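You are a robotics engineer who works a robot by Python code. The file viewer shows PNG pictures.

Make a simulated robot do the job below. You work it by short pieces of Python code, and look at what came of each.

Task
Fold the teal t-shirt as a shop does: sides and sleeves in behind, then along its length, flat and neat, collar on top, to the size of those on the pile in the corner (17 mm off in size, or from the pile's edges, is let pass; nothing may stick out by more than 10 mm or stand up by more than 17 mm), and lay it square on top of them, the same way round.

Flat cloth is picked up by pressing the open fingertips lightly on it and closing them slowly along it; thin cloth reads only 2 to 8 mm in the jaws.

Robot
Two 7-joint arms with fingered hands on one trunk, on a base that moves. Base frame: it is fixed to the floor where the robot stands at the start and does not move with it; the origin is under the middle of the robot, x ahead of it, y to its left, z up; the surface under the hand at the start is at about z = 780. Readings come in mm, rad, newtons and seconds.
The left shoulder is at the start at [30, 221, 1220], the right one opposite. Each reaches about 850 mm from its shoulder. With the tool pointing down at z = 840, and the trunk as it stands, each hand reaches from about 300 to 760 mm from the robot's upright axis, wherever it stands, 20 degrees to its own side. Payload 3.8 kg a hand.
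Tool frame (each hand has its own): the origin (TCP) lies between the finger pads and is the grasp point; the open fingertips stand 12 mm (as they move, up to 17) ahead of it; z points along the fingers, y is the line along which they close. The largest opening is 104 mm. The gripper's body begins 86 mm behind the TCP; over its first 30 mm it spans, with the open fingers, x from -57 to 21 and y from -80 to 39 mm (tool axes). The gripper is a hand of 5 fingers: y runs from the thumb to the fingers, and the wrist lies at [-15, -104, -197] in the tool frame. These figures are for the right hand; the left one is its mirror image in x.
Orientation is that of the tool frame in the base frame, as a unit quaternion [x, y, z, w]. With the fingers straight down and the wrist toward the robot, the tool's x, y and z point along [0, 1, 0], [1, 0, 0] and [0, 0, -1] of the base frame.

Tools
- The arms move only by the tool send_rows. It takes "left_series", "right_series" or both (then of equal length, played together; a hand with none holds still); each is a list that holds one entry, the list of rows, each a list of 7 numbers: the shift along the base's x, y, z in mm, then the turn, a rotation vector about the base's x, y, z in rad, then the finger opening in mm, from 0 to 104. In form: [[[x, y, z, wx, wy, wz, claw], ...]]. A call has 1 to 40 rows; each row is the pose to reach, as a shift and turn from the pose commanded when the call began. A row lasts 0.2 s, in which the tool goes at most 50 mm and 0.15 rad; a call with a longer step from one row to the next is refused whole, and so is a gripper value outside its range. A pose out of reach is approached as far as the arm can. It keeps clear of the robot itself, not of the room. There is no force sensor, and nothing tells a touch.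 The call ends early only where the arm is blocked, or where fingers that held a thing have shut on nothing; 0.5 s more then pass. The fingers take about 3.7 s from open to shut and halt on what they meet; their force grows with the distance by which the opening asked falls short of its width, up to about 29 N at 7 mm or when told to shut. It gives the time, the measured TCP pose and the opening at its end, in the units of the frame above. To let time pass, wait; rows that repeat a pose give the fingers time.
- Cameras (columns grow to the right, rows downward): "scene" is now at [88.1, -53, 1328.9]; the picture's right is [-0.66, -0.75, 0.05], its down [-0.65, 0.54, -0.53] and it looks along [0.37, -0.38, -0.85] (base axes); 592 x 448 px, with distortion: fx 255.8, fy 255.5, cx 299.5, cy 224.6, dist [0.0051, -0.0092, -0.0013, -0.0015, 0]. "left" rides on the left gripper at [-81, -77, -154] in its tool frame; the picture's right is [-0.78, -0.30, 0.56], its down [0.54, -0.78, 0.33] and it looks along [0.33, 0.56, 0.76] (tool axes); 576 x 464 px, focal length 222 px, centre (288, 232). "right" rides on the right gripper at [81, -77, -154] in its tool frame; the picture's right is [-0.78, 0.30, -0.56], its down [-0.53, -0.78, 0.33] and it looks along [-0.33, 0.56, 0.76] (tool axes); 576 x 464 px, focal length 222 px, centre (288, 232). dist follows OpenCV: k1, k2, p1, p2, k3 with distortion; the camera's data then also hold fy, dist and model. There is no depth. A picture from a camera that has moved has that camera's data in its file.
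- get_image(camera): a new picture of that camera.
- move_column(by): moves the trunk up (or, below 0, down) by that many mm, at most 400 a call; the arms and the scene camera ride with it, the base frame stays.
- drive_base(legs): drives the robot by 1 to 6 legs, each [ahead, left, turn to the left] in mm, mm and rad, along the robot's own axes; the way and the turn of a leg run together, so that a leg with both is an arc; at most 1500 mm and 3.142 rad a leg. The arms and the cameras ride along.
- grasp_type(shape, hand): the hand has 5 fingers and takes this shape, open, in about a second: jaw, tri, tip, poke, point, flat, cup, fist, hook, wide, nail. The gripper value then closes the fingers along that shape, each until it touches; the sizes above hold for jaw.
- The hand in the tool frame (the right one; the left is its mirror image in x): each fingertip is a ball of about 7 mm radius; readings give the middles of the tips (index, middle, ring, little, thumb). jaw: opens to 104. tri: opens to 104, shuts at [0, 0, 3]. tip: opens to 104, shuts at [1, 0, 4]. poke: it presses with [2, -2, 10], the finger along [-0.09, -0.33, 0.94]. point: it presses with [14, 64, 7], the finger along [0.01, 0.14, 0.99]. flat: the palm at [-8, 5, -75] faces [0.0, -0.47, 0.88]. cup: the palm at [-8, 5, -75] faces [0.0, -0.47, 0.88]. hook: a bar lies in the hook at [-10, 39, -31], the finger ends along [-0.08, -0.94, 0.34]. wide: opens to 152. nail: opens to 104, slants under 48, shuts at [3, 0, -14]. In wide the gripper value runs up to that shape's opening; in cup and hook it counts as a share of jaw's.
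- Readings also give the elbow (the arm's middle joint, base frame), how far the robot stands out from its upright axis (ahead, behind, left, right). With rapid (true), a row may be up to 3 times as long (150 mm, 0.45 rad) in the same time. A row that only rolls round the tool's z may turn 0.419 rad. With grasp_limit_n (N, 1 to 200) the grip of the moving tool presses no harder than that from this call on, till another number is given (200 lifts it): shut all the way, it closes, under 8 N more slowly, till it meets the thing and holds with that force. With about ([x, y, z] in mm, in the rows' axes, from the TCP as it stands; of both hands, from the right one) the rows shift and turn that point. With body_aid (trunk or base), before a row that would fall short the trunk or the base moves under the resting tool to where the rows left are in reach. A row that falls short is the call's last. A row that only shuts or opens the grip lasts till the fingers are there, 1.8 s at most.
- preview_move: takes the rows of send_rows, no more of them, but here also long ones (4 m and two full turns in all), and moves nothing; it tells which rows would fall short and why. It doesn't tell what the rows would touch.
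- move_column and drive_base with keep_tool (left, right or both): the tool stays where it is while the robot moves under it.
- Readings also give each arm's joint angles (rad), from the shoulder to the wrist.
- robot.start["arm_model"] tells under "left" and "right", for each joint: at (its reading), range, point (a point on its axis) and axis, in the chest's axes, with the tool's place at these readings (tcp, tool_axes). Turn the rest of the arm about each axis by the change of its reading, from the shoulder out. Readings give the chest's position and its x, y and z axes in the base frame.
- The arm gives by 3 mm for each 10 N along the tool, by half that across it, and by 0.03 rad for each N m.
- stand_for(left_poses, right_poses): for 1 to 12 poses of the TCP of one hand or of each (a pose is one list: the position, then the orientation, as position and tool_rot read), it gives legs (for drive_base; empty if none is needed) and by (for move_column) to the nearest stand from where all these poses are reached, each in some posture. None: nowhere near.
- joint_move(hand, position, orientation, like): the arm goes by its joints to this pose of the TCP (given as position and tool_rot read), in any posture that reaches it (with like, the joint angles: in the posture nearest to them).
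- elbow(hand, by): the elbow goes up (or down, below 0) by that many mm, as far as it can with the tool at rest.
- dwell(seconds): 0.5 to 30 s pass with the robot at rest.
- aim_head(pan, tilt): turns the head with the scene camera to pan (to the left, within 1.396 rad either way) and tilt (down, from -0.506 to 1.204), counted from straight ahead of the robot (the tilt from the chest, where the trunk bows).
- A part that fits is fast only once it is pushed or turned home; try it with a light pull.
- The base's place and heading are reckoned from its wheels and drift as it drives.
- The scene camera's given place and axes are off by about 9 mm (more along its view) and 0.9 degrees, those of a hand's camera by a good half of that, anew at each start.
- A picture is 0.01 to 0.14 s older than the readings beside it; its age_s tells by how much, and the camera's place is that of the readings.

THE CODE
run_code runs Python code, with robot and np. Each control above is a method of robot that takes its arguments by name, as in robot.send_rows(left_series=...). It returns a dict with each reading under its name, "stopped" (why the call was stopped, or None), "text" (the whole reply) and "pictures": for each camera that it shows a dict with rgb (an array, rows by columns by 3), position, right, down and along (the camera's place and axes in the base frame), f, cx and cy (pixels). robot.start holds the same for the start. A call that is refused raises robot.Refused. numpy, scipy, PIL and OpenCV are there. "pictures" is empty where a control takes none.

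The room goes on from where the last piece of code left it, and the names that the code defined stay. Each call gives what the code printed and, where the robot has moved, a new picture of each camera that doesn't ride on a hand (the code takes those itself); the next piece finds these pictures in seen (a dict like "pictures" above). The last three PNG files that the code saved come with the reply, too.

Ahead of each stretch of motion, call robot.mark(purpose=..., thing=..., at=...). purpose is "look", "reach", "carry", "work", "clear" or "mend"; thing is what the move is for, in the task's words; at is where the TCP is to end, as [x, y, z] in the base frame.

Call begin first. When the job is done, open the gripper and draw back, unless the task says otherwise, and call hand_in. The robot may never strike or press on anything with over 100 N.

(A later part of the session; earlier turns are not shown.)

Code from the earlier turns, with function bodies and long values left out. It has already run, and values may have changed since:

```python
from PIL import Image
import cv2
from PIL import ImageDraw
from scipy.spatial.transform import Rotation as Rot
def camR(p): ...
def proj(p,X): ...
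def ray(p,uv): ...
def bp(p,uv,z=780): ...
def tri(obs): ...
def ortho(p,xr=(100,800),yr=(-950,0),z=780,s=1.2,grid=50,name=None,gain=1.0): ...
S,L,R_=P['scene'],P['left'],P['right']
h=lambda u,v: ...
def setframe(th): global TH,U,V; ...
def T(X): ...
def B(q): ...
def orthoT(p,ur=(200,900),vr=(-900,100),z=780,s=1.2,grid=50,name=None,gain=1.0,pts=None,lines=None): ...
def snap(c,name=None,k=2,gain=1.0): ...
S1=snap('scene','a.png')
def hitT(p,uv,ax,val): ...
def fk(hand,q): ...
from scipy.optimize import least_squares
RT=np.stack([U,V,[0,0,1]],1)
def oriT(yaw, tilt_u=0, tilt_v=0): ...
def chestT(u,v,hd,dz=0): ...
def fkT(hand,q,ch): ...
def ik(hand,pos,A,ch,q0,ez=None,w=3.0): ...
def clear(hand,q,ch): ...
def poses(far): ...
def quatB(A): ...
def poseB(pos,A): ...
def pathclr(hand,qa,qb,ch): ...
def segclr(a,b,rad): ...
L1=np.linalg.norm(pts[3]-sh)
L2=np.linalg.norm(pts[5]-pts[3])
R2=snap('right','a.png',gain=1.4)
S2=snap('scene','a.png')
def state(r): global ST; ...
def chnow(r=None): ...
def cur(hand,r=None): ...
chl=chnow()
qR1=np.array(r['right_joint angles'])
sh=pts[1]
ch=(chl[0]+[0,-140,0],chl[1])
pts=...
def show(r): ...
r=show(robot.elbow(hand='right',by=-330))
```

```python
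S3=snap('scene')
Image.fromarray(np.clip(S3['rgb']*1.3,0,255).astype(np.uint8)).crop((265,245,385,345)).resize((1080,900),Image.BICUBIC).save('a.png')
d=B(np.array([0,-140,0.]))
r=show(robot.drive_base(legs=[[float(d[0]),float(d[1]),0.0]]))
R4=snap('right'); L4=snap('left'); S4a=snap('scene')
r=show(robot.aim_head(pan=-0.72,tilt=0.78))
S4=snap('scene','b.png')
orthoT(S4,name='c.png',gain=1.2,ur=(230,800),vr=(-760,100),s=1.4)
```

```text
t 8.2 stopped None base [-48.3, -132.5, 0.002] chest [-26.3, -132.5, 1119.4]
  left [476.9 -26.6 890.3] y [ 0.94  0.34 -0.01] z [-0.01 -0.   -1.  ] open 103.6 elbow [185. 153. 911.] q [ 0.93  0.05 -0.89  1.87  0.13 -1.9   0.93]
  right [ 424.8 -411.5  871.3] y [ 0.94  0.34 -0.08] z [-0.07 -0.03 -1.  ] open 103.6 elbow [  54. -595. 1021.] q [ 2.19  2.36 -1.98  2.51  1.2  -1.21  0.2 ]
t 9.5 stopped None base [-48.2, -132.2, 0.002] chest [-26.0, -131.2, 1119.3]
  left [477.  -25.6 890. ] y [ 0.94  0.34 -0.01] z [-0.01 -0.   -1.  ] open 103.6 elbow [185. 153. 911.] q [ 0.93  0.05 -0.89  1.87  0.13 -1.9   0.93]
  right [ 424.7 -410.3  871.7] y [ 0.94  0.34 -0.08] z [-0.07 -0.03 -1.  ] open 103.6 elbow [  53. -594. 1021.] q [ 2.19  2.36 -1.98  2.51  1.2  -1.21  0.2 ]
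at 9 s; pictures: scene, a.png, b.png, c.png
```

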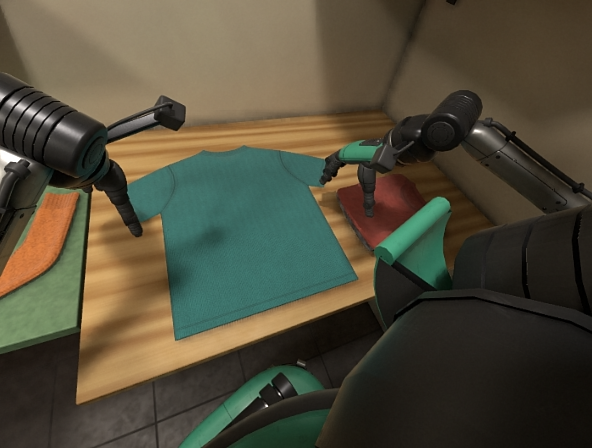

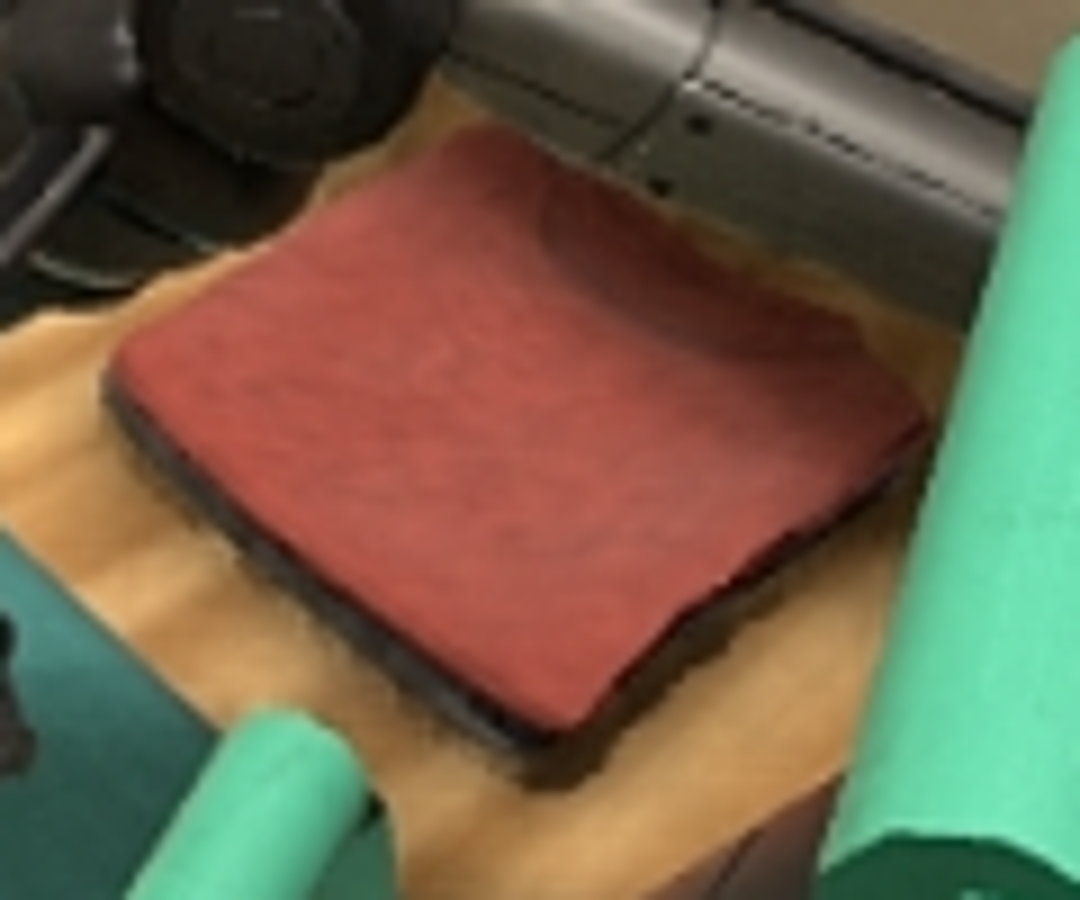

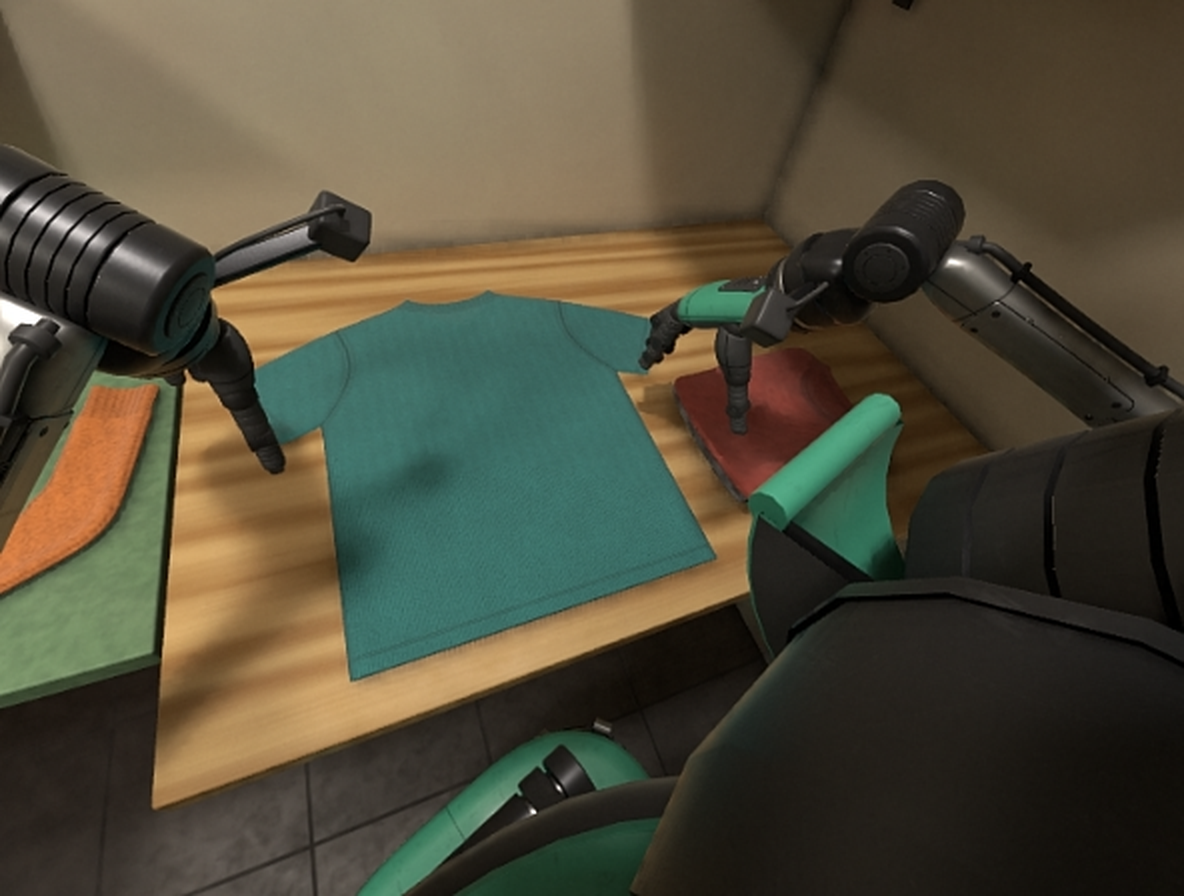

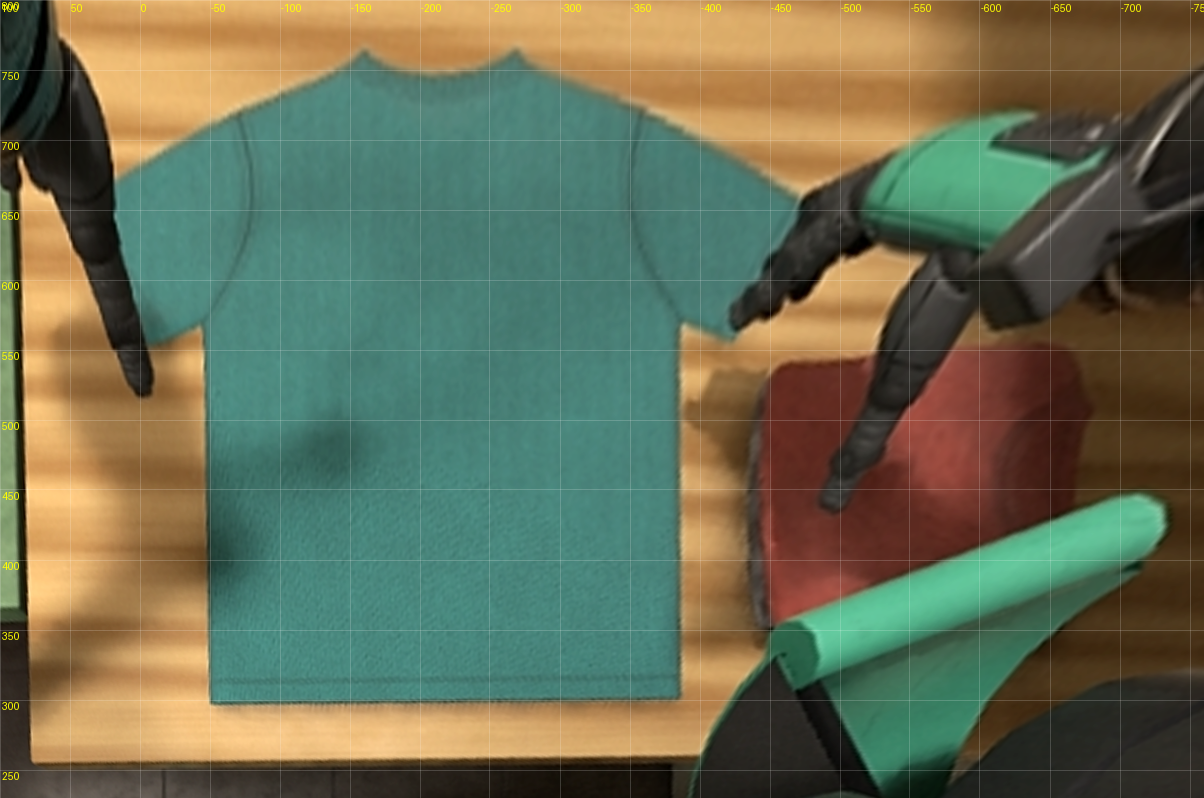

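```python
def tipsB(r,hand):
    A=Rot.from_quat(r[hand+'_tool_rot']).as_matrix()
    return np.array(r[hand+'_position'])+np.array(r[hand+'_fingertips'])@A.T
def crop(p,cen,half=30,k=8,marks=(),gain=1.5,rad=None):
    x0,y0=int(cen[0]-half),int(cen[1]-half)
    im=Image.fromarray(np.clip(p['rgb']*float(gain),0,255).astype(np.uint8)).crop((x0,y0,x0+2*half,y0+2*half)).resize((2*half*k,2*half*k),Image.BICUBIC)
    d=ImageDraw.Draw(im)
    for X in marks:
        uv=proj(p,X); c=((uv[0]-x0+0.5)*k,(uv[1]-y0+0.5)*k)
        z=(X-p['position'])@camR(p)[2]; rr=7*p['f']/z*k
        d.ellipse([c[0]-rr,c[1]-rr,c[0]+rr,c[1]+rr],outline=(255,255,0)); d.point(c,fill=(255,0,0))
    d.text((2,2),f'{x0},{y0}',fill=(255,255,0))
    return im
def sheet(ims,name,cols=3):
    w=max(i.width for i in ims);hh=max(i.height for i in ims);rows=(len(ims)+cols-1)//cols
    o=Image.new('RGB',(w*cols,hh*rows))
    for i,im in enumerate(ims): o.paste(im,((i%cols)*w,(i//cols)*hh))
    o.save(name)
tl,tr=tipsB(r,'left'),tipsB(r,'right')
ims=[crop(R4,proj(R4,tr[0]),25,8,tr,2),crop(R4,proj(R4,tr[4]),25,8,tr,2),crop(L4,proj(L4,tl[0]),25,8,tl,2),crop(L4,proj(L4,tl[4]),25,8,tl,2),
     crop(S4,proj(S4,tl[4]),25,8,tl),crop(S4,proj(S4,tr[4]),25,8,tr),crop(S4,proj(S4,tr[0]),25,8,tr)]
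sheet(ims,'a.png',4)
orthoT(R4,name='b.png',gain=1.4,ur=(230,800),vr=(-760,100),s=1.4)
orthoT(L4,name='c.png',gain=1.4,ur=(230,800),vr=(-760,100),s=1.4)
r4=r
```

```text
at 9 s; pictures: a.png, b.png, c.png
```

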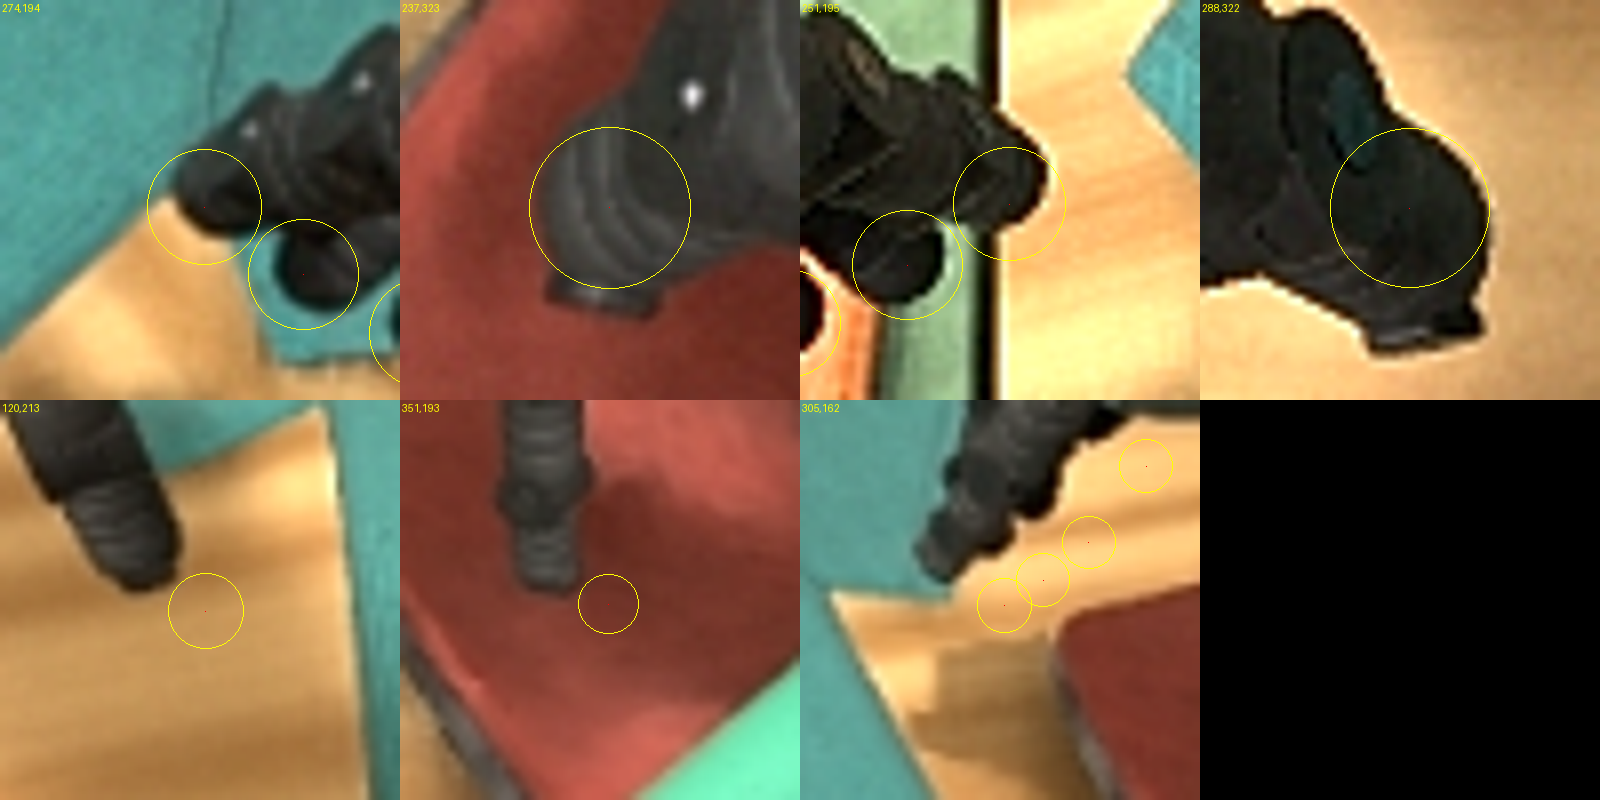

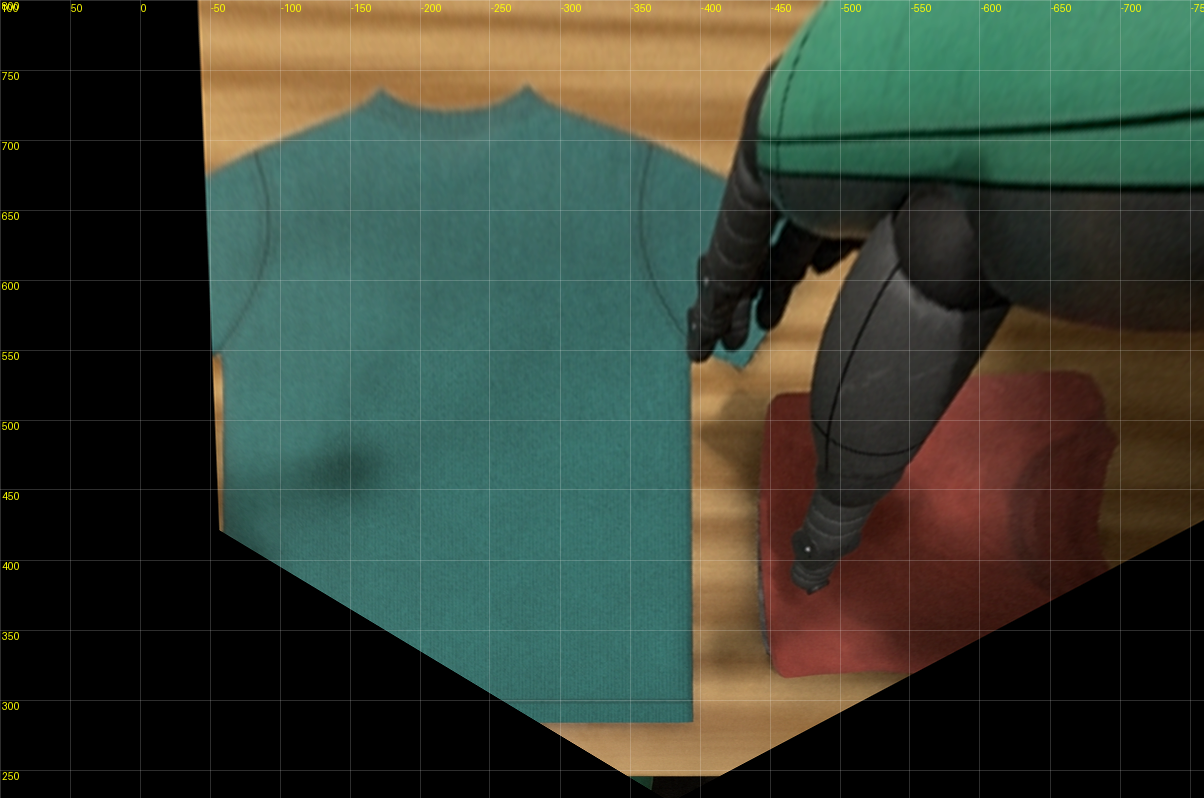

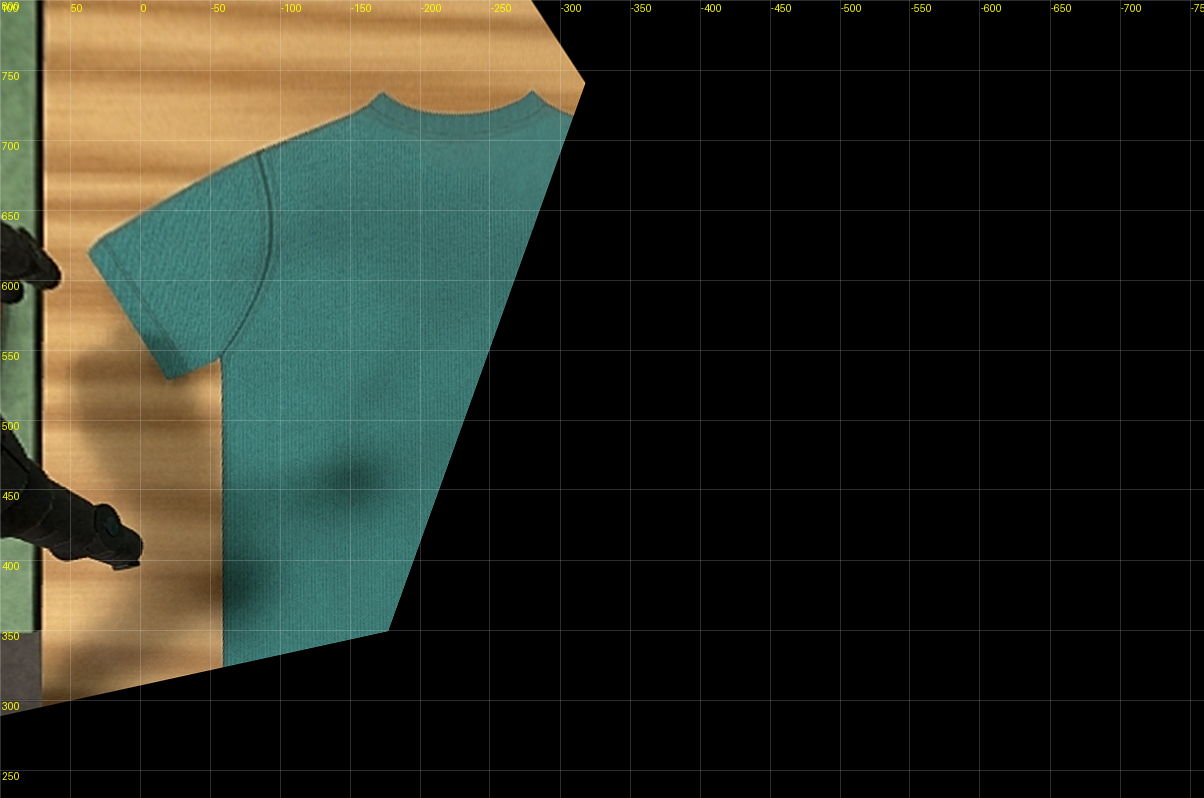

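```python
def teal(im):
    im=im.astype(np.float32); s=im.sum(-1)+10
    return np.clip(((im[...,1]+im[...,2])/2-im[...,0])/s*4+0.62,0,1)
def patch(p,c,half,s=2,z=780):
    return orthoT(p,ur=(c[0]-half,c[0]+half),vr=(c[1]-half,c[1]+half),s=s,z=z)
LM={'tipL':(L4,(620,36)),'lowL':(L4,(529,-20)),'pitL':(L4,(546,-57)),'neckL':(L4,(734,-172)),'neckR':(L4,(735,-280)),
    'hemR':(R4,(284,-394)),'hemL':(S4,(297,-50)),'pitR':(S4,(569,-386)),'lowR':(S,(561,-429))}
nom={'tipL':(625,36),'lowL':(535,-22),'pitL':(550,-58),'neckL':(742,-172),'neckR':(743,-280),'hemR':(286,-396),'hemL':(286,-60),'pitR':(551,-395),'lowR':(536,-431)}
views={'S':(S,'scene',0,'tipL lowL pitL neckL neckR hemL pitR lowR'),'S1':(S1,'scene',0,'tipL lowL pitL neckL neckR'),'S2':(S2,'scene',0,'tipL lowL pitL neckL neckR'),'S3':(S3,'scene',0,'tipL lowL pitL neckL neckR'),
 'L':(L,'left',0,'tipL lowL pitL'),'R':(R_,'right',0,'tipL lowL pitL neckL hemR'),'R2':(R2,'right',0,'tipL lowL pitL neckL'),
 'S4':(S4,'scene',1,'pitL neckL neckR hemL hemR pitR'),'L4':(L4,'left',1,'tipL lowL pitL neckL neckR'),'R4':(R4,'right',1,'neckL neckR hemR')}
OBS=[]
for vn,(p,cam,stand,names) in views.items():
    out=[]
    for n in names.split():
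        t=teal(patch(LM[n][0],LM[n][1],16)); c=np.array(nom[n],float)+((14,9) if cam=='scene' else (0,0))
        im=teal(patch(p,c,36))
        m=cv2.matchTemplate(im,t,cv2.TM_CCOEFF_NORMED); i,j=np.unravel_index(m.argmax(),m.shape)
        q=c+np.array([20-i/2,20-j/2]); out.append((n,q.round(1).tolist(),round(float(m.max()),2)))
        if m.max()>0.9: OBS.append((vn,n,proj(p,B(np.array([q[0],q[1],780])))))
    print(vn,out)
# fingertips: view, point, pixel
k8=lambda x0,y0,c,rw:np.array([x0+c/8-0.5,y0+rw/8-0.5])
TIP=[('R4',tr[0],k8(274,194,220,194)),('R4',tr[1],k8(274,194,318,266)),('R4',tr[4],k8(237,323,222,210)),
     ('L4',tl[0],k8(251,195,200,182)),('L4',tl[1],k8(251,195,97,258)),('L4',tl[4],k8(288,322,210,235)),
     ('S4',tl[4],k8(120,213,138,152)),('S4',tr[4],k8(351,193,146,165)),('S4',tr[0],k8(305,162,143,153))]
def corr(p,x):
    R=camR(p); q=dict(p); q['position']=p['position']+R.T@x[:3]
    R2_=Rot.from_rotvec(x[3:]).as_matrix().T@R
    q['right'],q['down'],q['along']=R2_; return q
names=list(nom); cams=['scene','left','right']; vns=list(views)
def unpack(x):
    m={c:x[6*i:6*i+6] for i,c in enumerate(cams)}; zt=x[18]; od=x[19:22]
    lm={n:x[22+2*i:24+2*i] for i,n in enumerate(names)}; o=22+2*len(names)
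    pv={v:x[o+6*i:o+6*i+6] for i,v in enumerate(vns)}
    return m,zt,od,lm,pv
def resid(x):
    m,zt,od,lm,pv=unpack(x); e=[]
    for vn,n,uv in OBS:
        p,cam,stand,_=views[vn]; X=B(np.array([*lm[n],zt]))
        if stand==0: X=Rot.from_euler('z',od[2]).apply(X)+[od[0],od[1],0]
        e.append((proj(corr(p,m[cam]+pv[vn]),X)-uv)/0.5)
    for vn,X,uv in TIP:
        p,cam,_,_=views[vn]; e.append((proj(corr(p,m[cam]),X)-uv)/(2.0 if cam=='scene' else 1.5))
    for c in cams: e.append(m[c]/(np.array([5,5,7,.009,.009,.009])*(1 if c=='scene' else 0.55)))
    for v in vns: e.append(pv[v]/(np.array([.7,.7,.7,.002,.002,.002]) if views[v][1]=='scene' else np.array([2,2,2,.004,.004,.004])))
    e.append([(zt-781)/8]); e.append(od/np.array([8,8,.01]))
    return np.concatenate(e)
x0=np.concatenate([np.zeros(18),[781],np.zeros(3),np.array([nom[n] for n in names]).ravel(),np.zeros(6*len(vns))])
sol=least_squares(resid,x0,x_scale='jac',loss='soft_l1')
MNT,ZT,od,lm,pv=unpack(sol.x)
print('cost',sol.cost,'zt',ZT,'sd',np.sqrt(np.linalg.inv(sol.jac.T@sol.jac)[18,18]),'odo',od)
for c in cams: print(c,MNT[c][:3].round(1),np.degrees(MNT[c][3:]).round(2))
for n in names: print(n,lm[n].round(1))
for v in vns: print(v,pv[v][:3].round(1),np.degrees(pv[v][3:]).round(2))
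```

```text
S [('tipL', [649.0, 43.5], 0.99), ('lowL', [557.0, -12.5], 0.98), ('pitL', [574.0, -49.5], 0.98), ('neckL', [765.0, -164.0], 0.97), ('neckR', [765.0, -271.5], 0.96), ('hemL', [301.5, -53.5], 1.0), ('pitR', [572.5, -389.5], 1.0), ('lowR', [561.0, -429.0], 1.0)]
S1 [('tipL', [646.0, 41.5], 1.0), ('lowL', [554.5, -15.5], 0.99), ('pitL', [571.5, -52.0], 0.99), ('neckL', [765.0, -166.5], 0.98), ('neckR', [767.0, -275.0], 0.97)]
S2 [('tipL', [645.0, 42.5], 1.0), ('lowL', [552.5, -15.5], 0.99), ('pitL', [570.0, -52.0], 0.99), ('neckL', [764.5, -166.0], 0.98), ('neckR', [766.5, -275.0], 0.97)]
S3 [('tipL', [644.5, 42.5], 1.0), ('lowL', [552.5, -15.0], 0.99), ('pitL', [570.0, -51.5], 0.99), ('neckL', [764.5, -166.0], 0.98), ('neckR', [766.5, -275.0], 0.97)]
L [('tipL', [619.5, 32.0], 1.0), ('lowL', [528.5, -25.0], 1.0), ('pitL', [545.5, -61.5], 1.0)]
R [('tipL', [630.5, 32.0], 1.0), ('lowL', [541.0, -23.5], 0.99), ('pitL', [558.0, -60.5], 0.99), ('neckL', [747.0, -174.5], 0.98), ('hemR', [290.0, -399.0], 0.96)]
R2 [('tipL', [630.0, 34.5], 1.0), ('lowL', [539.0, -21.5], 1.0), ('pitL', [556.5, -58.5], 1.0), ('neckL', [748.5, -173.0], 0.98)]
S4 [('pitL', [570.0, -44.0], 0.99), ('neckL', [763.0, -158.5], 0.98), ('neckR', [763.0, -267.0], 0.97), ('hemL', [297.0, -50.0], 1.0), ('hemR', [301.0, -385.0], 0.99), ('pitR', [569.0, -386.0], 1.0)]
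L4 [('tipL', [620.0, 36.0], 1.0), ('lowL', [529.0, -20.0], 1.0), ('pitL', [546.0, -57.0], 1.0), ('neckL', [734.0, -172.0], 1.0), ('neckR', [735.0, -280.0], 1.0)]
R4 [('neckL', [735.5, -171.0], 0.99), ('neckR', [738.0, -276.5], 0.98), ('hemR', [284.0, -394.0], 1.0)]
cost 12.670168834305919 zt 782.2305653986565 sd 2.842316695645041 odo [ 7.92101029e-01 -2.01851973e+00 -6.77362876e-04]
scene [ 6.5  5.9 -0.1] [-0.61  0.71 -0.16]
left [0.6 0.7 4.9] [ 0.09  0.01 -0.09]
right [-0.7  0.8  0.7] [ 0.03 -0.33  0.09]
tipL [619.5  34. ]
lowL [530.2 -21.1]
pitL [546.9 -57.2]
neckL [ 732. -170.]
neckR [ 732.8 -275.8]
hemR [ 284.4 -391.6]
hemL [282.  -60.6]
pitR [ 546.4 -392. ]
lowR [ 535.6 -431.1]
S [ 0.1  0.1 -0.1] [-0.03  0.02 -0.01]
S1 [-0. -0.  0.] [ 0.01 -0.03 -0.01]
S2 [-0.1 -0.1  0. ] [ 0.   -0.01  0.02]
S3 [-0.  -0.1  0.1] [ 0.02 -0.    0.01]
L [ 0.5 -1.7  0.7] [ 0.13  0.03 -0.02]
R [-2.8  0.9 -0.7] [-0.04 -0.18 -0.02]
R2 [-1.9  0.5 -0.2] [-0.04 -0.16  0.01]
S4 [ 0.1  0.1 -0.1] [-0.02  0.02 -0.02]
L4 [ 0.1 -1.2 -0.3] [ 0.08 -0.02 -0.04]
R4 [ 0.3 -1.1 -0.2] [0.13 0.04 0.09]
at 9 s; pictures: none, as the robot has not moved
```

```python
def fix(p,cam,extra=None,old=False):
    q=corr(p,MNT[cam]+(extra if extra is not None else 0))
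    if old: q['position']=q['position']-np.array([od[0],od[1],0])
    return q
FV={v:fix(views[v][0],views[v][1],pv[v],views[v][2]==0) for v in vns}
def snap(c,name=None,k=2,gain=1.0):
    p=fix(robot.get_image(camera=c)['pictures'][c],c)
    if name:
        im=Image.fromarray(np.clip(p['rgb']*float(gain),0,255).astype(np.uint8)); im.resize((im.width*k,im.height*k),Image.LANCZOS).save(name)
    return p
def red(im):
    im=im.astype(np.float32); return np.clip(((im[...,0]-2*im[...,1]+im[...,2])/(im.sum(-1)+10)-0.08)*8,0,1)
for z in (800,810):
    ims=[]
    for v in ('S3','R','R4','S4'):
        orthoT(FV[v],ur=(280,560),vr=(-700,-410),z=z,s=2,grid=20,name='t.png',gain=1.6); ims.append(Image.open('t.png').copy())
    sheet(ims,f'p{z}.png',2)
import os; os.remove('t.png')
```

```text
at 9 s; pictures: p800.png, p810.png
```

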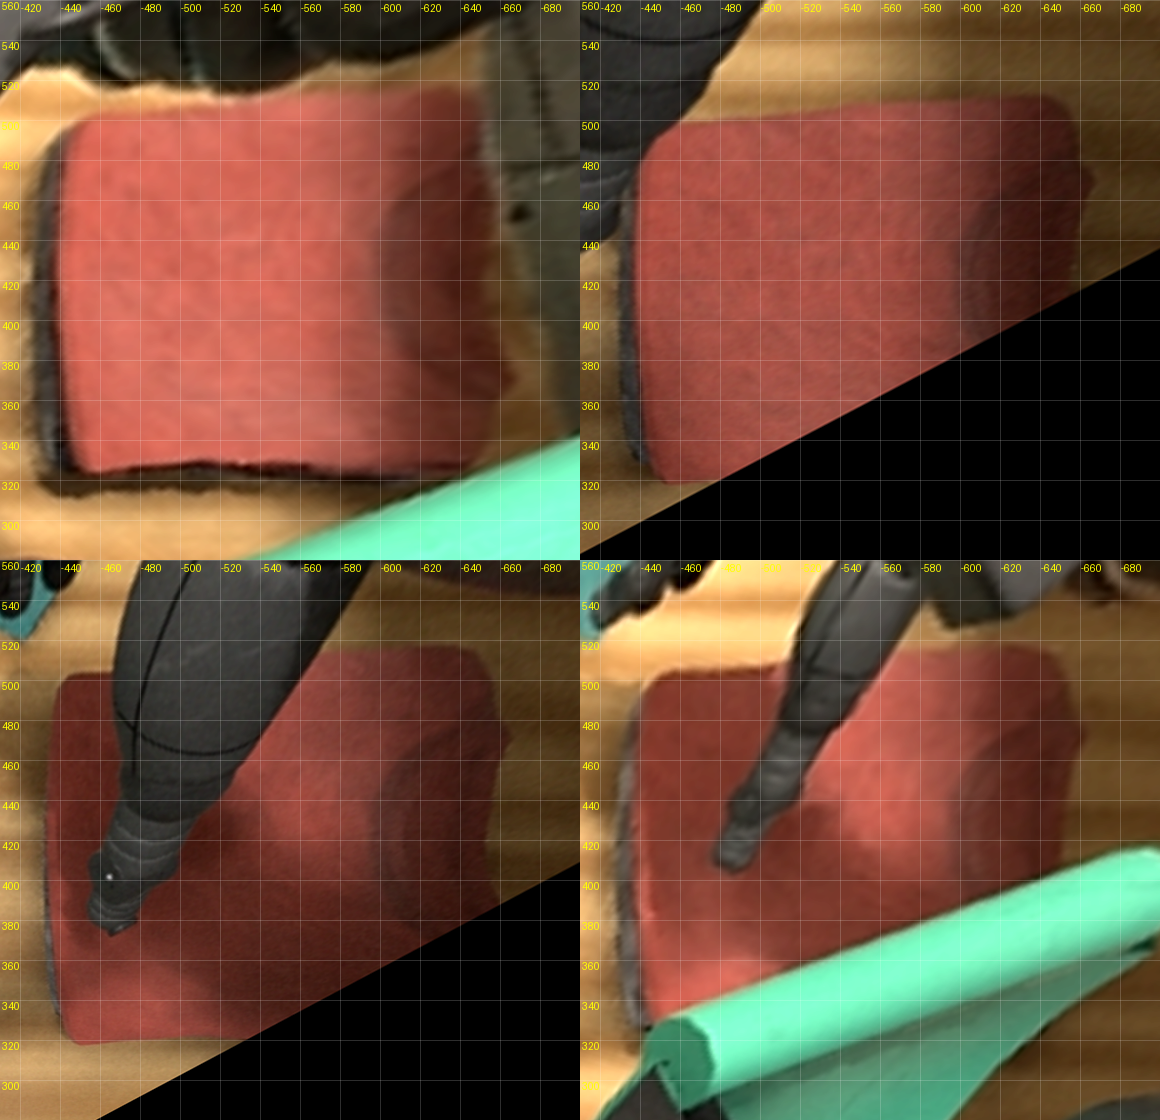

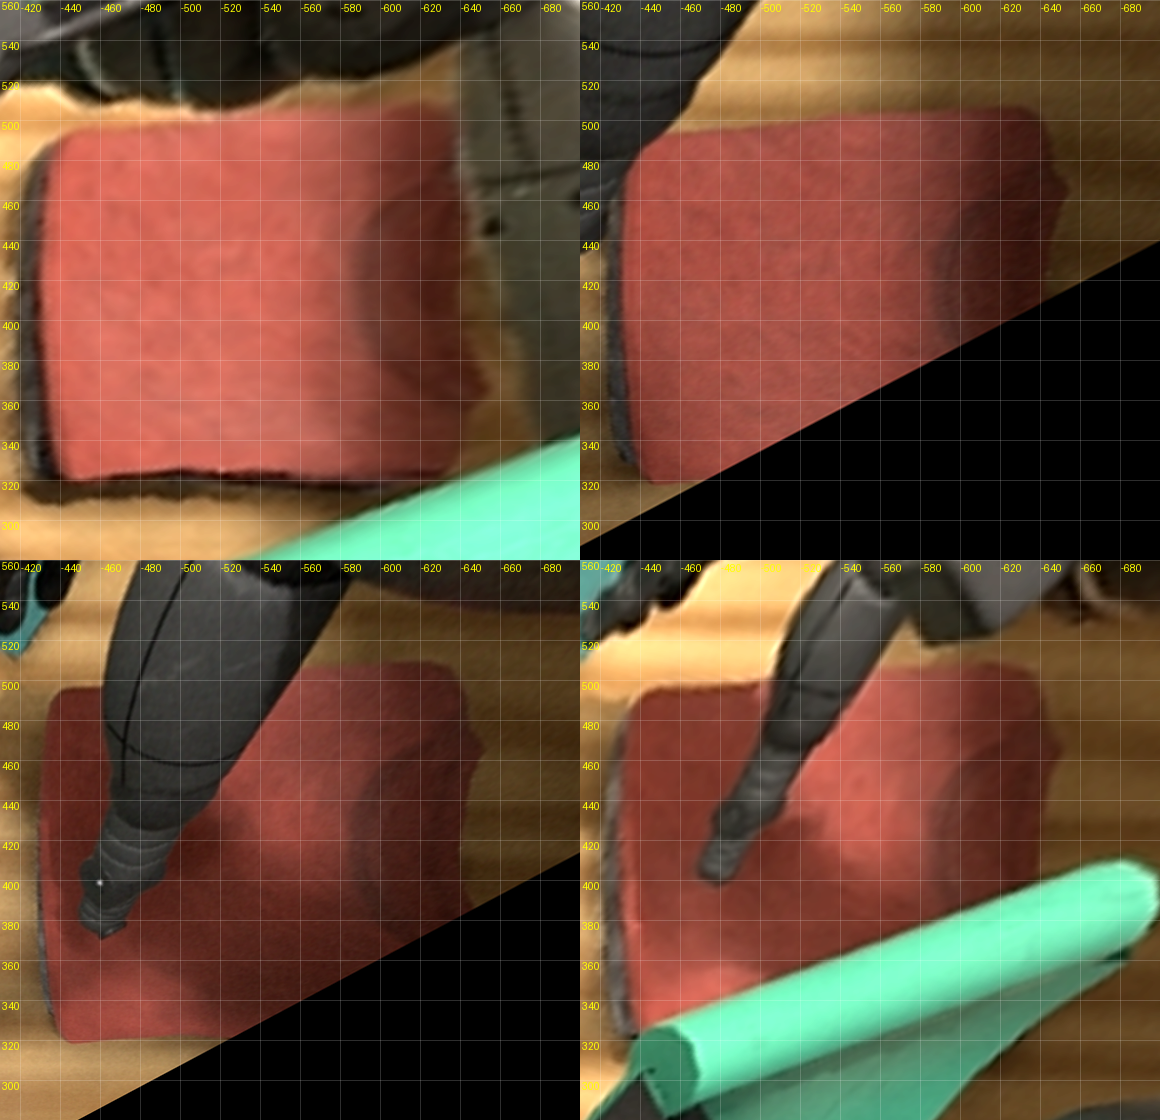

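```python
from scipy.spatial.transform import Slerp
from scipy.interpolate import PchipInterpolator
CMD={}
def sync(hands=('left','right')):
    for hd in hands:
        p,A=cur(hd); CMD[hd]=(p,A,ST[hd+'_opening'])
def torows(hand,path):
    p0,A0,_=CMD[hand]; rows=[]
    for p,A,g in path:
        rows.append([*map(float,B(np.array(p,float)-p0)),*map(float,RT@Rot.from_matrix(A@A0.T).as_rotvec()),float(np.clip(g,0,104))])
    return rows
def spline(hand,keys,n,ease=True,start=None):
    # keys: (t in 0..1, pos, A, opening); starts from the commanded pose
    p0,A0,g0=start or CMD[hand]
    ts=[0]+[k[0] for k in keys]; Ps=np.array([p0]+[np.array(k[1],float) for k in keys]); gs=[g0]+[k[3] for k in keys]
    sl=Slerp(ts,Rot.from_matrix([A0]+[k[2] for k in keys])); f=PchipInterpolator(ts,Ps)
    out=[]
    for i in range(1,n+1):
        t=i/n
        if ease: t=0.5*t+0.5*(3*t*t-2*t**3)
        t=min(t,1.0)
        out.append((f(t),sl(t).as_matrix(),float(np.interp(t,ts,gs))))
    return out
def series(left=None,right=None):
    kw={}
    if left is not None: kw['left_series']=[torows('left',left)]
    if right is not None: kw['right_series']=[torows('right',right)]
    return kw
def go(left=None,right=None,quiet=False,**k):
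    r=robot.send_rows(**series(left,right),**k); state(r)
    for hd,pa in (('left',left),('right',right)):
        if pa is not None: CMD[hd]=(np.array(pa[-1][0],float),pa[-1][1],pa[-1][2])
    if not quiet or r['stopped']: show(r)
    for hd,pa in (('left',left),('right',right)):
        if pa is not None:
            p,A=cur(hd); print('   ',hd,'err',(p-CMD[hd][0]).round(1),np.degrees(Rot.from_matrix(A@CMD[hd][1].T).as_rotvec()).round(1),'tips',r[hd+'_fingertips'][0],r[hd+'_fingertips'][1],r[hd+'_fingertips'][4],'open',r[hd+'_opening'])
    return r
def pv_(left=None,right=None):
    o=robot.preview_move(**series(left,right)); print(o['text']); return o
sync()
pl=spline('left',[(0.5,[360,-55,880],oriT(-40),68),(1,[296,-88,825],oriT(-90),32)],18)
pr=spline('right',[(0.45,[530,-270,880],oriT(52),72),(0.8,[592,-70,862],oriT(80),46),(1,[602,-11,825],oriT(90),34)],18)
o=pv_(pl,pr); print(o.keys())
```

```text
every row is in reach
left fingertips at the last pose, as now bent (base frame): [[222.0, -237.0, 822.0], [238.0, -243.0, 821.0], [254.0, -250.0, 825.0], [269.0, -252.0, 844.0], [268.0, -129.0, 823.0]]
right fingertips at the last pose, as now bent (base frame): [[576.0, -160.0, 822.0], [592.0, -165.0, 821.0], [608.0, -171.0, 825.0], [622.0, -178.0, 844.0], [541.0, -272.0, 823.0]]
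dict_keys(['stopped', 'text', 'every row is in reach', 'left fingertips at the last pose, as now bent (base frame)', 'right fingertips at the last pose, as now bent (base frame)', 'pictures'])
at 9 s; pictures: scene
```

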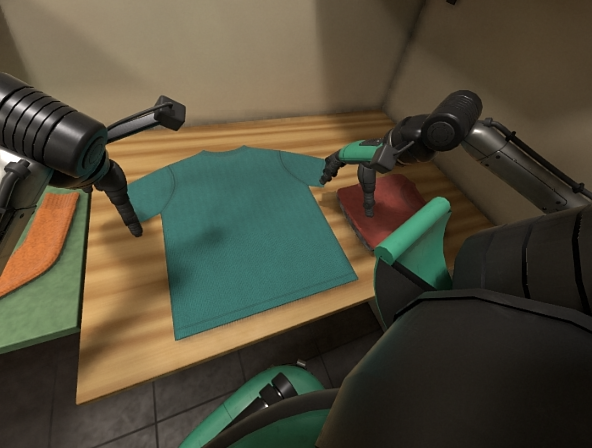

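```python
def simpath(hand,path,q=None,ch=None,every=2):
    q=np.array(ST[hand+'_joint angles']) if q is None else q; ch=ch or chnow()
    for i,(p,A,g) in enumerate(path):
        q,e,ea,pts=ik(hand,np.array(p,float),A,ch,q)
        if i%every==every-1: print(i,q.round(2),round(e,1),'elbow',pts[3].round(),'wrist',pts[5].round(),'clr',round(clear(hand,q,ch)))
    return q
simpath('right',pr); simpath('left',pl)
```

```text
1 [ 2.25  2.27 -2.03  2.45  1.24 -1.2   0.14] 0.0 elbow [  82. -601. 1021.] wrist [ 368. -448. 1079.] clr 89
3 [ 2.29  2.13 -2.08  2.38  1.3  -1.14  0.1 ] 0.0 elbow [ 123. -609. 1032.] wrist [ 398. -433. 1080.] clr 88
5 [ 2.33  1.92 -2.17  2.29  1.37 -1.04  0.05] 0.0 elbow [ 176. -611. 1056.] wrist [ 433. -406. 1080.] clr 89
7 [ 2.33  1.67 -2.24  2.17  1.49 -0.89 -0.01] 0.0 elbow [ 239. -600. 1094.] wrist [ 472. -368. 1078.] clr 56
9 [ 2.24  1.32 -2.22  1.99  1.69 -0.72 -0.14] 0.0 elbow [ 315. -554. 1142.] wrist [ 519. -304. 1075.] clr 8
11 [ 2.07  0.98 -2.1   1.74  1.92 -0.66 -0.34] 0.0 elbow [ 379. -481. 1155.] wrist [ 563. -222. 1067.] clr -5
13 [ 1.93  0.78 -1.98  1.52  2.06 -0.71 -0.57] 0.0 elbow [ 408. -425. 1142.] wrist [ 593. -166. 1057.] clr 9
15 [ 1.84  0.66 -1.93  1.37  2.13 -0.75 -0.71] 0.0 elbow [ 419. -389. 1125.] wrist [ 609. -133. 1039.] clr 35
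17 [ 1.78  0.58 -1.89  1.26  2.16 -0.78 -0.82] 0.0 elbow [ 424. -367. 1110.] wrist [ 617. -115. 1022.] clr 58
1 [ 0.9   0.11 -0.89  1.97  0.2  -1.87  0.83] 0.0 elbow [172. 168. 904.] wrist [ 354.  -36. 1088.] clr 366
3 [ 0.85  0.19 -0.88  2.09  0.31 -1.81  0.7 ] 0.0 elbow [154. 186. 896.] wrist [ 327.  -19. 1087.] clr 382
5 [ 0.81  0.27 -0.86  2.2   0.46 -1.73  0.52] 0.0 elbow [135. 205. 891.] wrist [ 3.050e+02 -1.000e+00  1.084e+03] clr 400
7 [ 0.77  0.34 -0.83  2.26  0.64 -1.64  0.31] 0.0 elbow [118. 222. 889.] wrist [ 292.   17. 1080.] clr 405
9 [ 0.75  0.39 -0.82  2.28  0.82 -1.58  0.09] 0.0 elbow [108. 232. 889.] wrist [ 288.   27. 1074.] clr 401
11 [ 0.74  0.42 -0.83  2.27  0.95 -1.54 -0.12] 0.0 elbow [101. 237. 889.] wrist [ 290.   30. 1062.] clr 400
13 [ 0.73  0.42 -0.86  2.23  1.06 -1.53 -0.31] 0.0 elbow [ 99. 238. 888.] wrist [ 296.   28. 1048.] clr 403
15 [ 0.74  0.42 -0.9   2.19  1.14 -1.53 -0.48] 0.0 elbow [100. 236. 887.] wrist [ 304.   23. 1033.] clr 406
17 [ 0.74  0.41 -0.93  2.15  1.19 -1.54 -0.6 ] 0.0 elbow [103. 233. 887.] wrist [ 311.   16. 1022.] clr 410
at 9 s; pictures: none, as the robot has not moved
```

```python
qR=np.array(ST['right_joint angles']); ch=chnow()
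qg,e,ea,pts=ik('right',np.array([560,-240,870.]),oriT(60),ch,np.array([1.1,1.0,-1.0,1.8,1.4,-1.2,-0.1]),1000)
print(qg.round(2),e,pts[3].round())
for t in np.linspace(0,1,11):
    q=qR+(qg-qR)*t; p,A,pts=fkT('right',q,ch)
    print(round(t,1),p.round(),'z',A[:,2].round(2),'elb',pts[3].round(),'clr',round(clear('right',q,ch)))
st=(np.array([560,-240,870.]),oriT(60),103.6)
pr=spline('right',[(0.7,[595,-45,850],oriT(84),55),(1,[602,-11,825],oriT(90),34)],18,start=st)
simpath('right',pr,qg,every=3)
```

```text
[ 0.46  1.15 -0.21  1.98  1.38 -1.17 -0.24] 0.009736095363043021 [ 281. -554. 1001.]
0.0 [ 425. -410.  872.] z [-0.07 -0.03 -1.  ] elb [  54. -594. 1021.] clr 91
0.1 [ 441. -442.  887.] z [-0.06 -0.2  -0.98] elb [  75. -610. 1064.] clr 71
0.2 [ 463. -454.  905.] z [-0.04 -0.33 -0.94] elb [ 104. -618. 1099.] clr 53
0.3 [ 488. -446.  920.] z [ 0.   -0.41 -0.91] elb [ 139. -620. 1123.] clr 40
0.4 [ 512. -423.  928.] z [ 0.05 -0.45 -0.89] elb [ 177. -616. 1136.] clr 27
0.5 [ 532. -388.  929.] z [ 0.1  -0.44 -0.89] elb [ 213. -608. 1136.] clr 14
0.6 [ 546. -348.  924.] z [ 0.13 -0.4  -0.91] elb [ 246. -597. 1125.] clr 25
0.7 [ 554. -308.  914.] z [ 0.13 -0.33 -0.94] elb [ 270. -586. 1103.] clr 47
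0.8 [ 558. -274.  902.] z [ 0.11 -0.23 -0.97] elb [ 286. -574. 1073.] clr 67
0.9 [ 559. -250.  888.] z [ 0.06 -0.12 -0.99] elb [ 290. -563. 1038.] clr 80
1.0 [ 560. -240.  870.] z [-0. -0. -1.] elb [ 281. -554. 1001.] clr 94
2 [ 0.65  0.99 -0.36  1.91  1.3  -1.26 -0.26] 0.0 elbow [ 310. -517.  975.] wrist [ 536. -295. 1066.] clr 101
5 [ 0.82  0.81 -0.5   1.79  1.23 -1.33 -0.32] 0.0 elbow [ 341. -466.  959.] wrist [ 557. -240. 1063.] clr 107
8 [ 0.95  0.65 -0.6   1.62  1.21 -1.35 -0.44] 0.0 elbow [ 364. -416.  955.] wrist [ 579. -188. 1056.] clr 110
11 [ 1.04  0.52 -0.66  1.45  1.22 -1.36 -0.58] 0.0 elbow [ 377. -376.  958.] wrist [ 599. -150. 1047.] clr 113
14 [ 1.07  0.45 -0.69  1.34  1.23 -1.35 -0.67] 0.0 elbow [ 382. -352.  960.] wrist [ 610. -126. 1034.] clr 114
17 [ 1.09  0.41 -0.71  1.26  1.23 -1.34 -0.74] 0.0 elbow [ 384. -339.  960.] wrist [ 617. -115. 1022.] clr 114
at 9 s; pictures: none, as the robot has not moved
```

```python
p,A=cur('right')
pr=spline('right',[(0.45,[525,-265,868],oriT(52),72),(0.8,[590,-70,850],oriT(80),46),(1,[602,-11,825],oriT(90),34)],18)
for ez in (960,930):
    q=qR.copy()
    for _ in range(12): q,e,ea,pts=ik('right',p,A,ch,q,ez,w=1.0)
    print('start',q.round(2),e,pts[3].round()); simpath('right',pr,q,every=3)
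```

```text
start [ 2.5   2.45 -2.14  2.46  1.14 -1.42  0.09] 8.48817373848091 [  69. -569.  960.]
2 [ 2.62  2.38 -2.27  2.43  1.14 -1.41  0.03] 0.0 elbow [ 103. -569.  950.] wrist [ 380. -440. 1074.] clr 94
5 [ 2.78  2.14 -2.52  2.3   1.22 -1.27 -0.01] 0.0 elbow [ 170. -585.  978.] wrist [ 429. -402. 1070.] clr 101
8 [ 2.52  1.47 -2.52  2.1   1.56 -0.74 -0.04] 0.0 elbow [ 278. -581. 1127.] wrist [ 490. -336. 1064.] clr 23
11 [ 2.15  0.94 -2.24  1.75  1.99 -0.58 -0.37] 0.0 elbow [ 381. -473. 1169.] wrist [ 560. -221. 1054.] clr -19
14 [ 1.93  0.69 -2.05  1.44  2.18 -0.68 -0.69] 0.0 elbow [ 415. -400. 1142.] wrist [ 600. -148. 1039.] clr 14
17 [ 1.83  0.57 -1.97  1.26  2.24 -0.75 -0.85] 0.0 elbow [ 424. -363. 1120.] wrist [ 617. -115. 1022.] clr 51
start [ 2.62  2.52 -2.19  2.46  1.09 -1.51  0.04] 8.48545983259324 [  76. -550.  931.]
2 [ 2.72  2.44 -2.31  2.43  1.1  -1.48 -0.01] 0.0 elbow [ 107. -555.  930.] wrist [ 380. -440. 1074.] clr 94
5 [ 2.78  2.14 -2.52  2.3   1.22 -1.27 -0.01] 0.0 elbow [ 170. -585.  978.] wrist [ 429. -402. 1070.] clr 101
8 [ 2.52  1.47 -2.52  2.1   1.56 -0.74 -0.04] 0.0 elbow [ 278. -581. 1127.] wrist [ 490. -336. 1064.] clr 23
11 [ 2.15  0.94 -2.24  1.75  1.99 -0.58 -0.37] 0.0 elbow [ 381. -473. 1169.] wrist [ 560. -221. 1054.] clr -19
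14 [ 1.93  0.69 -2.05  1.44  2.18 -0.68 -0.69] 0.0 elbow [ 415. -400. 1142.] wrist [ 600. -148. 1039.] clr 14
17 [ 1.83  0.57 -1.97  1.26  2.24 -0.75 -0.85] 0.0 elbow [ 424. -363. 1120.] wrist [ 617. -115. 1022.] clr 51
at 9 s; pictures: none, as the robot has not moved
```

```python
robot.mark(purpose='reach',thing='teal t-shirt, left sleeve and hem corner',at=B(np.array([602,-11,796.])).tolist())
r=go(pl[:7],pr[:7])
print(clear('right',np.array(ST['right_joint angles']),chnow()))
R5=snap('right');L5=snap('left')
simpath('right',pr[7:],every=2)
```

```text
t 11.4 stopped None base [-48.2, -132.2, 0.002] chest [-26.6, -131.4, 1120.1]
  left [385.5 -46.4 884.8] y [ 0.92 -0.4  -0.  ] z [ 0.  0. -1.] open 75.8 elbow [135. 245. 918.] q [ 0.91  0.41 -0.94  2.24  0.64 -1.6   0.53]
  right [ 507.3 -300.5  869. ] y [ 0.7   0.71 -0.02] z [-0.01 -0.01 -1.  ] open 78.8 elbow [ 208. -609. 1082.] q [ 2.22  1.78 -2.14  2.25  1.39 -0.91  0.06]
    left err [-0.2  0.1  0.5] [ 0.1 -0.2 -0.1] tips [-5.8, 43.9, 3.6] [11.1, 44.7, 4.0] [0.6, -43.6, 3.0] open 75.8
    right err [ 0.3 -0.3 -0.2] [-0.2 -0.1 -0.2] tips [5.9, 43.6, 4.7] [-10.3, 45.1, 3.8] [0.4, -40.0, 4.3] open 78.8
68.88313154697019
1 [ 2.19  1.5  -2.17  2.1   1.54 -0.77 -0.04] 0.0 elbow [ 277. -582. 1117.] wrist [ 490. -336. 1064.] clr 33
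3 [ 2.07  1.14 -2.11  1.88  1.75 -0.66 -0.2 ] 0.0 elbow [ 353. -518. 1144.] wrist [ 538. -260. 1058.] clr 6
5 [ 1.93  0.87 -1.98  1.62  1.95 -0.68 -0.45] 0.0 elbow [ 398. -450. 1138.] wrist [ 578. -189. 1050.] clr 12
7 [ 1.83  0.72 -1.9   1.44  2.05 -0.74 -0.63] 0.0 elbow [ 415. -407. 1123.] wrist [ 600. -148. 1039.] clr 30
9 [ 1.77  0.62 -1.86  1.3   2.1  -0.78 -0.76] 0.0 elbow [ 421. -378. 1109.] wrist [ 613. -123. 1027.] clr 53
at 11 s; pictures: scene
```

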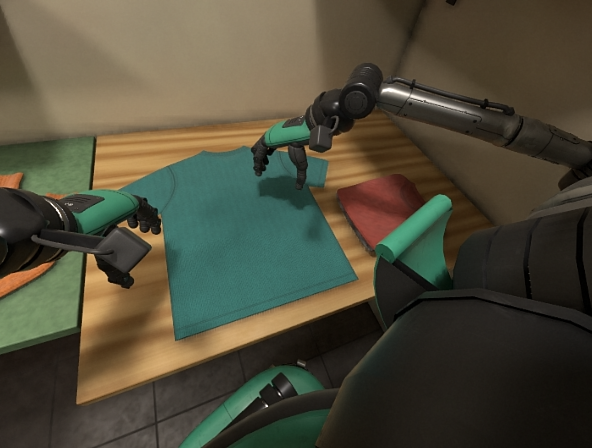

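```python
r=show(robot.elbow(hand='right',by=-100))
S5=snap('scene')
qq=simpath('right',pr[7:],every=2)
```

```text
t 12.8 stopped None base [-48.2, -132.2, 0.002] chest [-25.8, -131.2, 1118.6]
  left [385.7 -46.5 884.6] y [ 0.92 -0.4  -0.  ] z [-0.  0. -1.] open 76.3 elbow [136. 245. 916.] q [ 0.91  0.4  -0.94  2.24  0.64 -1.61  0.54]
  right [ 507.  -300.3  869.2] y [ 0.7   0.72 -0.02] z [-0.01 -0.01 -1.  ] open 77.8 elbow [ 202. -599. 1028.] q [ 2.71  1.92 -2.54  2.25  1.31 -1.09  0.01]
1 [ 2.52  1.47 -2.52  2.11  1.56 -0.74 -0.04] 0.0 elbow [ 278. -581. 1126.] wrist [ 490. -336. 1064.] clr 24
3 [ 2.27  1.08 -2.35  1.88  1.86 -0.57 -0.24] 0.0 elbow [ 355. -509. 1171.] wrist [ 538. -260. 1058.] clr -21
5 [ 2.05  0.83 -2.15  1.63  2.08 -0.61 -0.51] 0.0 elbow [ 398. -442. 1160.] wrist [ 578. -189. 1050.] clr -10
7 [ 1.93  0.69 -2.05  1.44  2.18 -0.68 -0.68] 0.0 elbow [ 415. -400. 1142.] wrist [ 600. -148. 1039.] clr 15
9 [ 1.85  0.6  -1.99  1.31  2.23 -0.73 -0.8 ] 0.0 elbow [ 423. -372. 1126.] wrist [ 613. -123. 1027.] clr 41
at 13 s; pictures: scene
```

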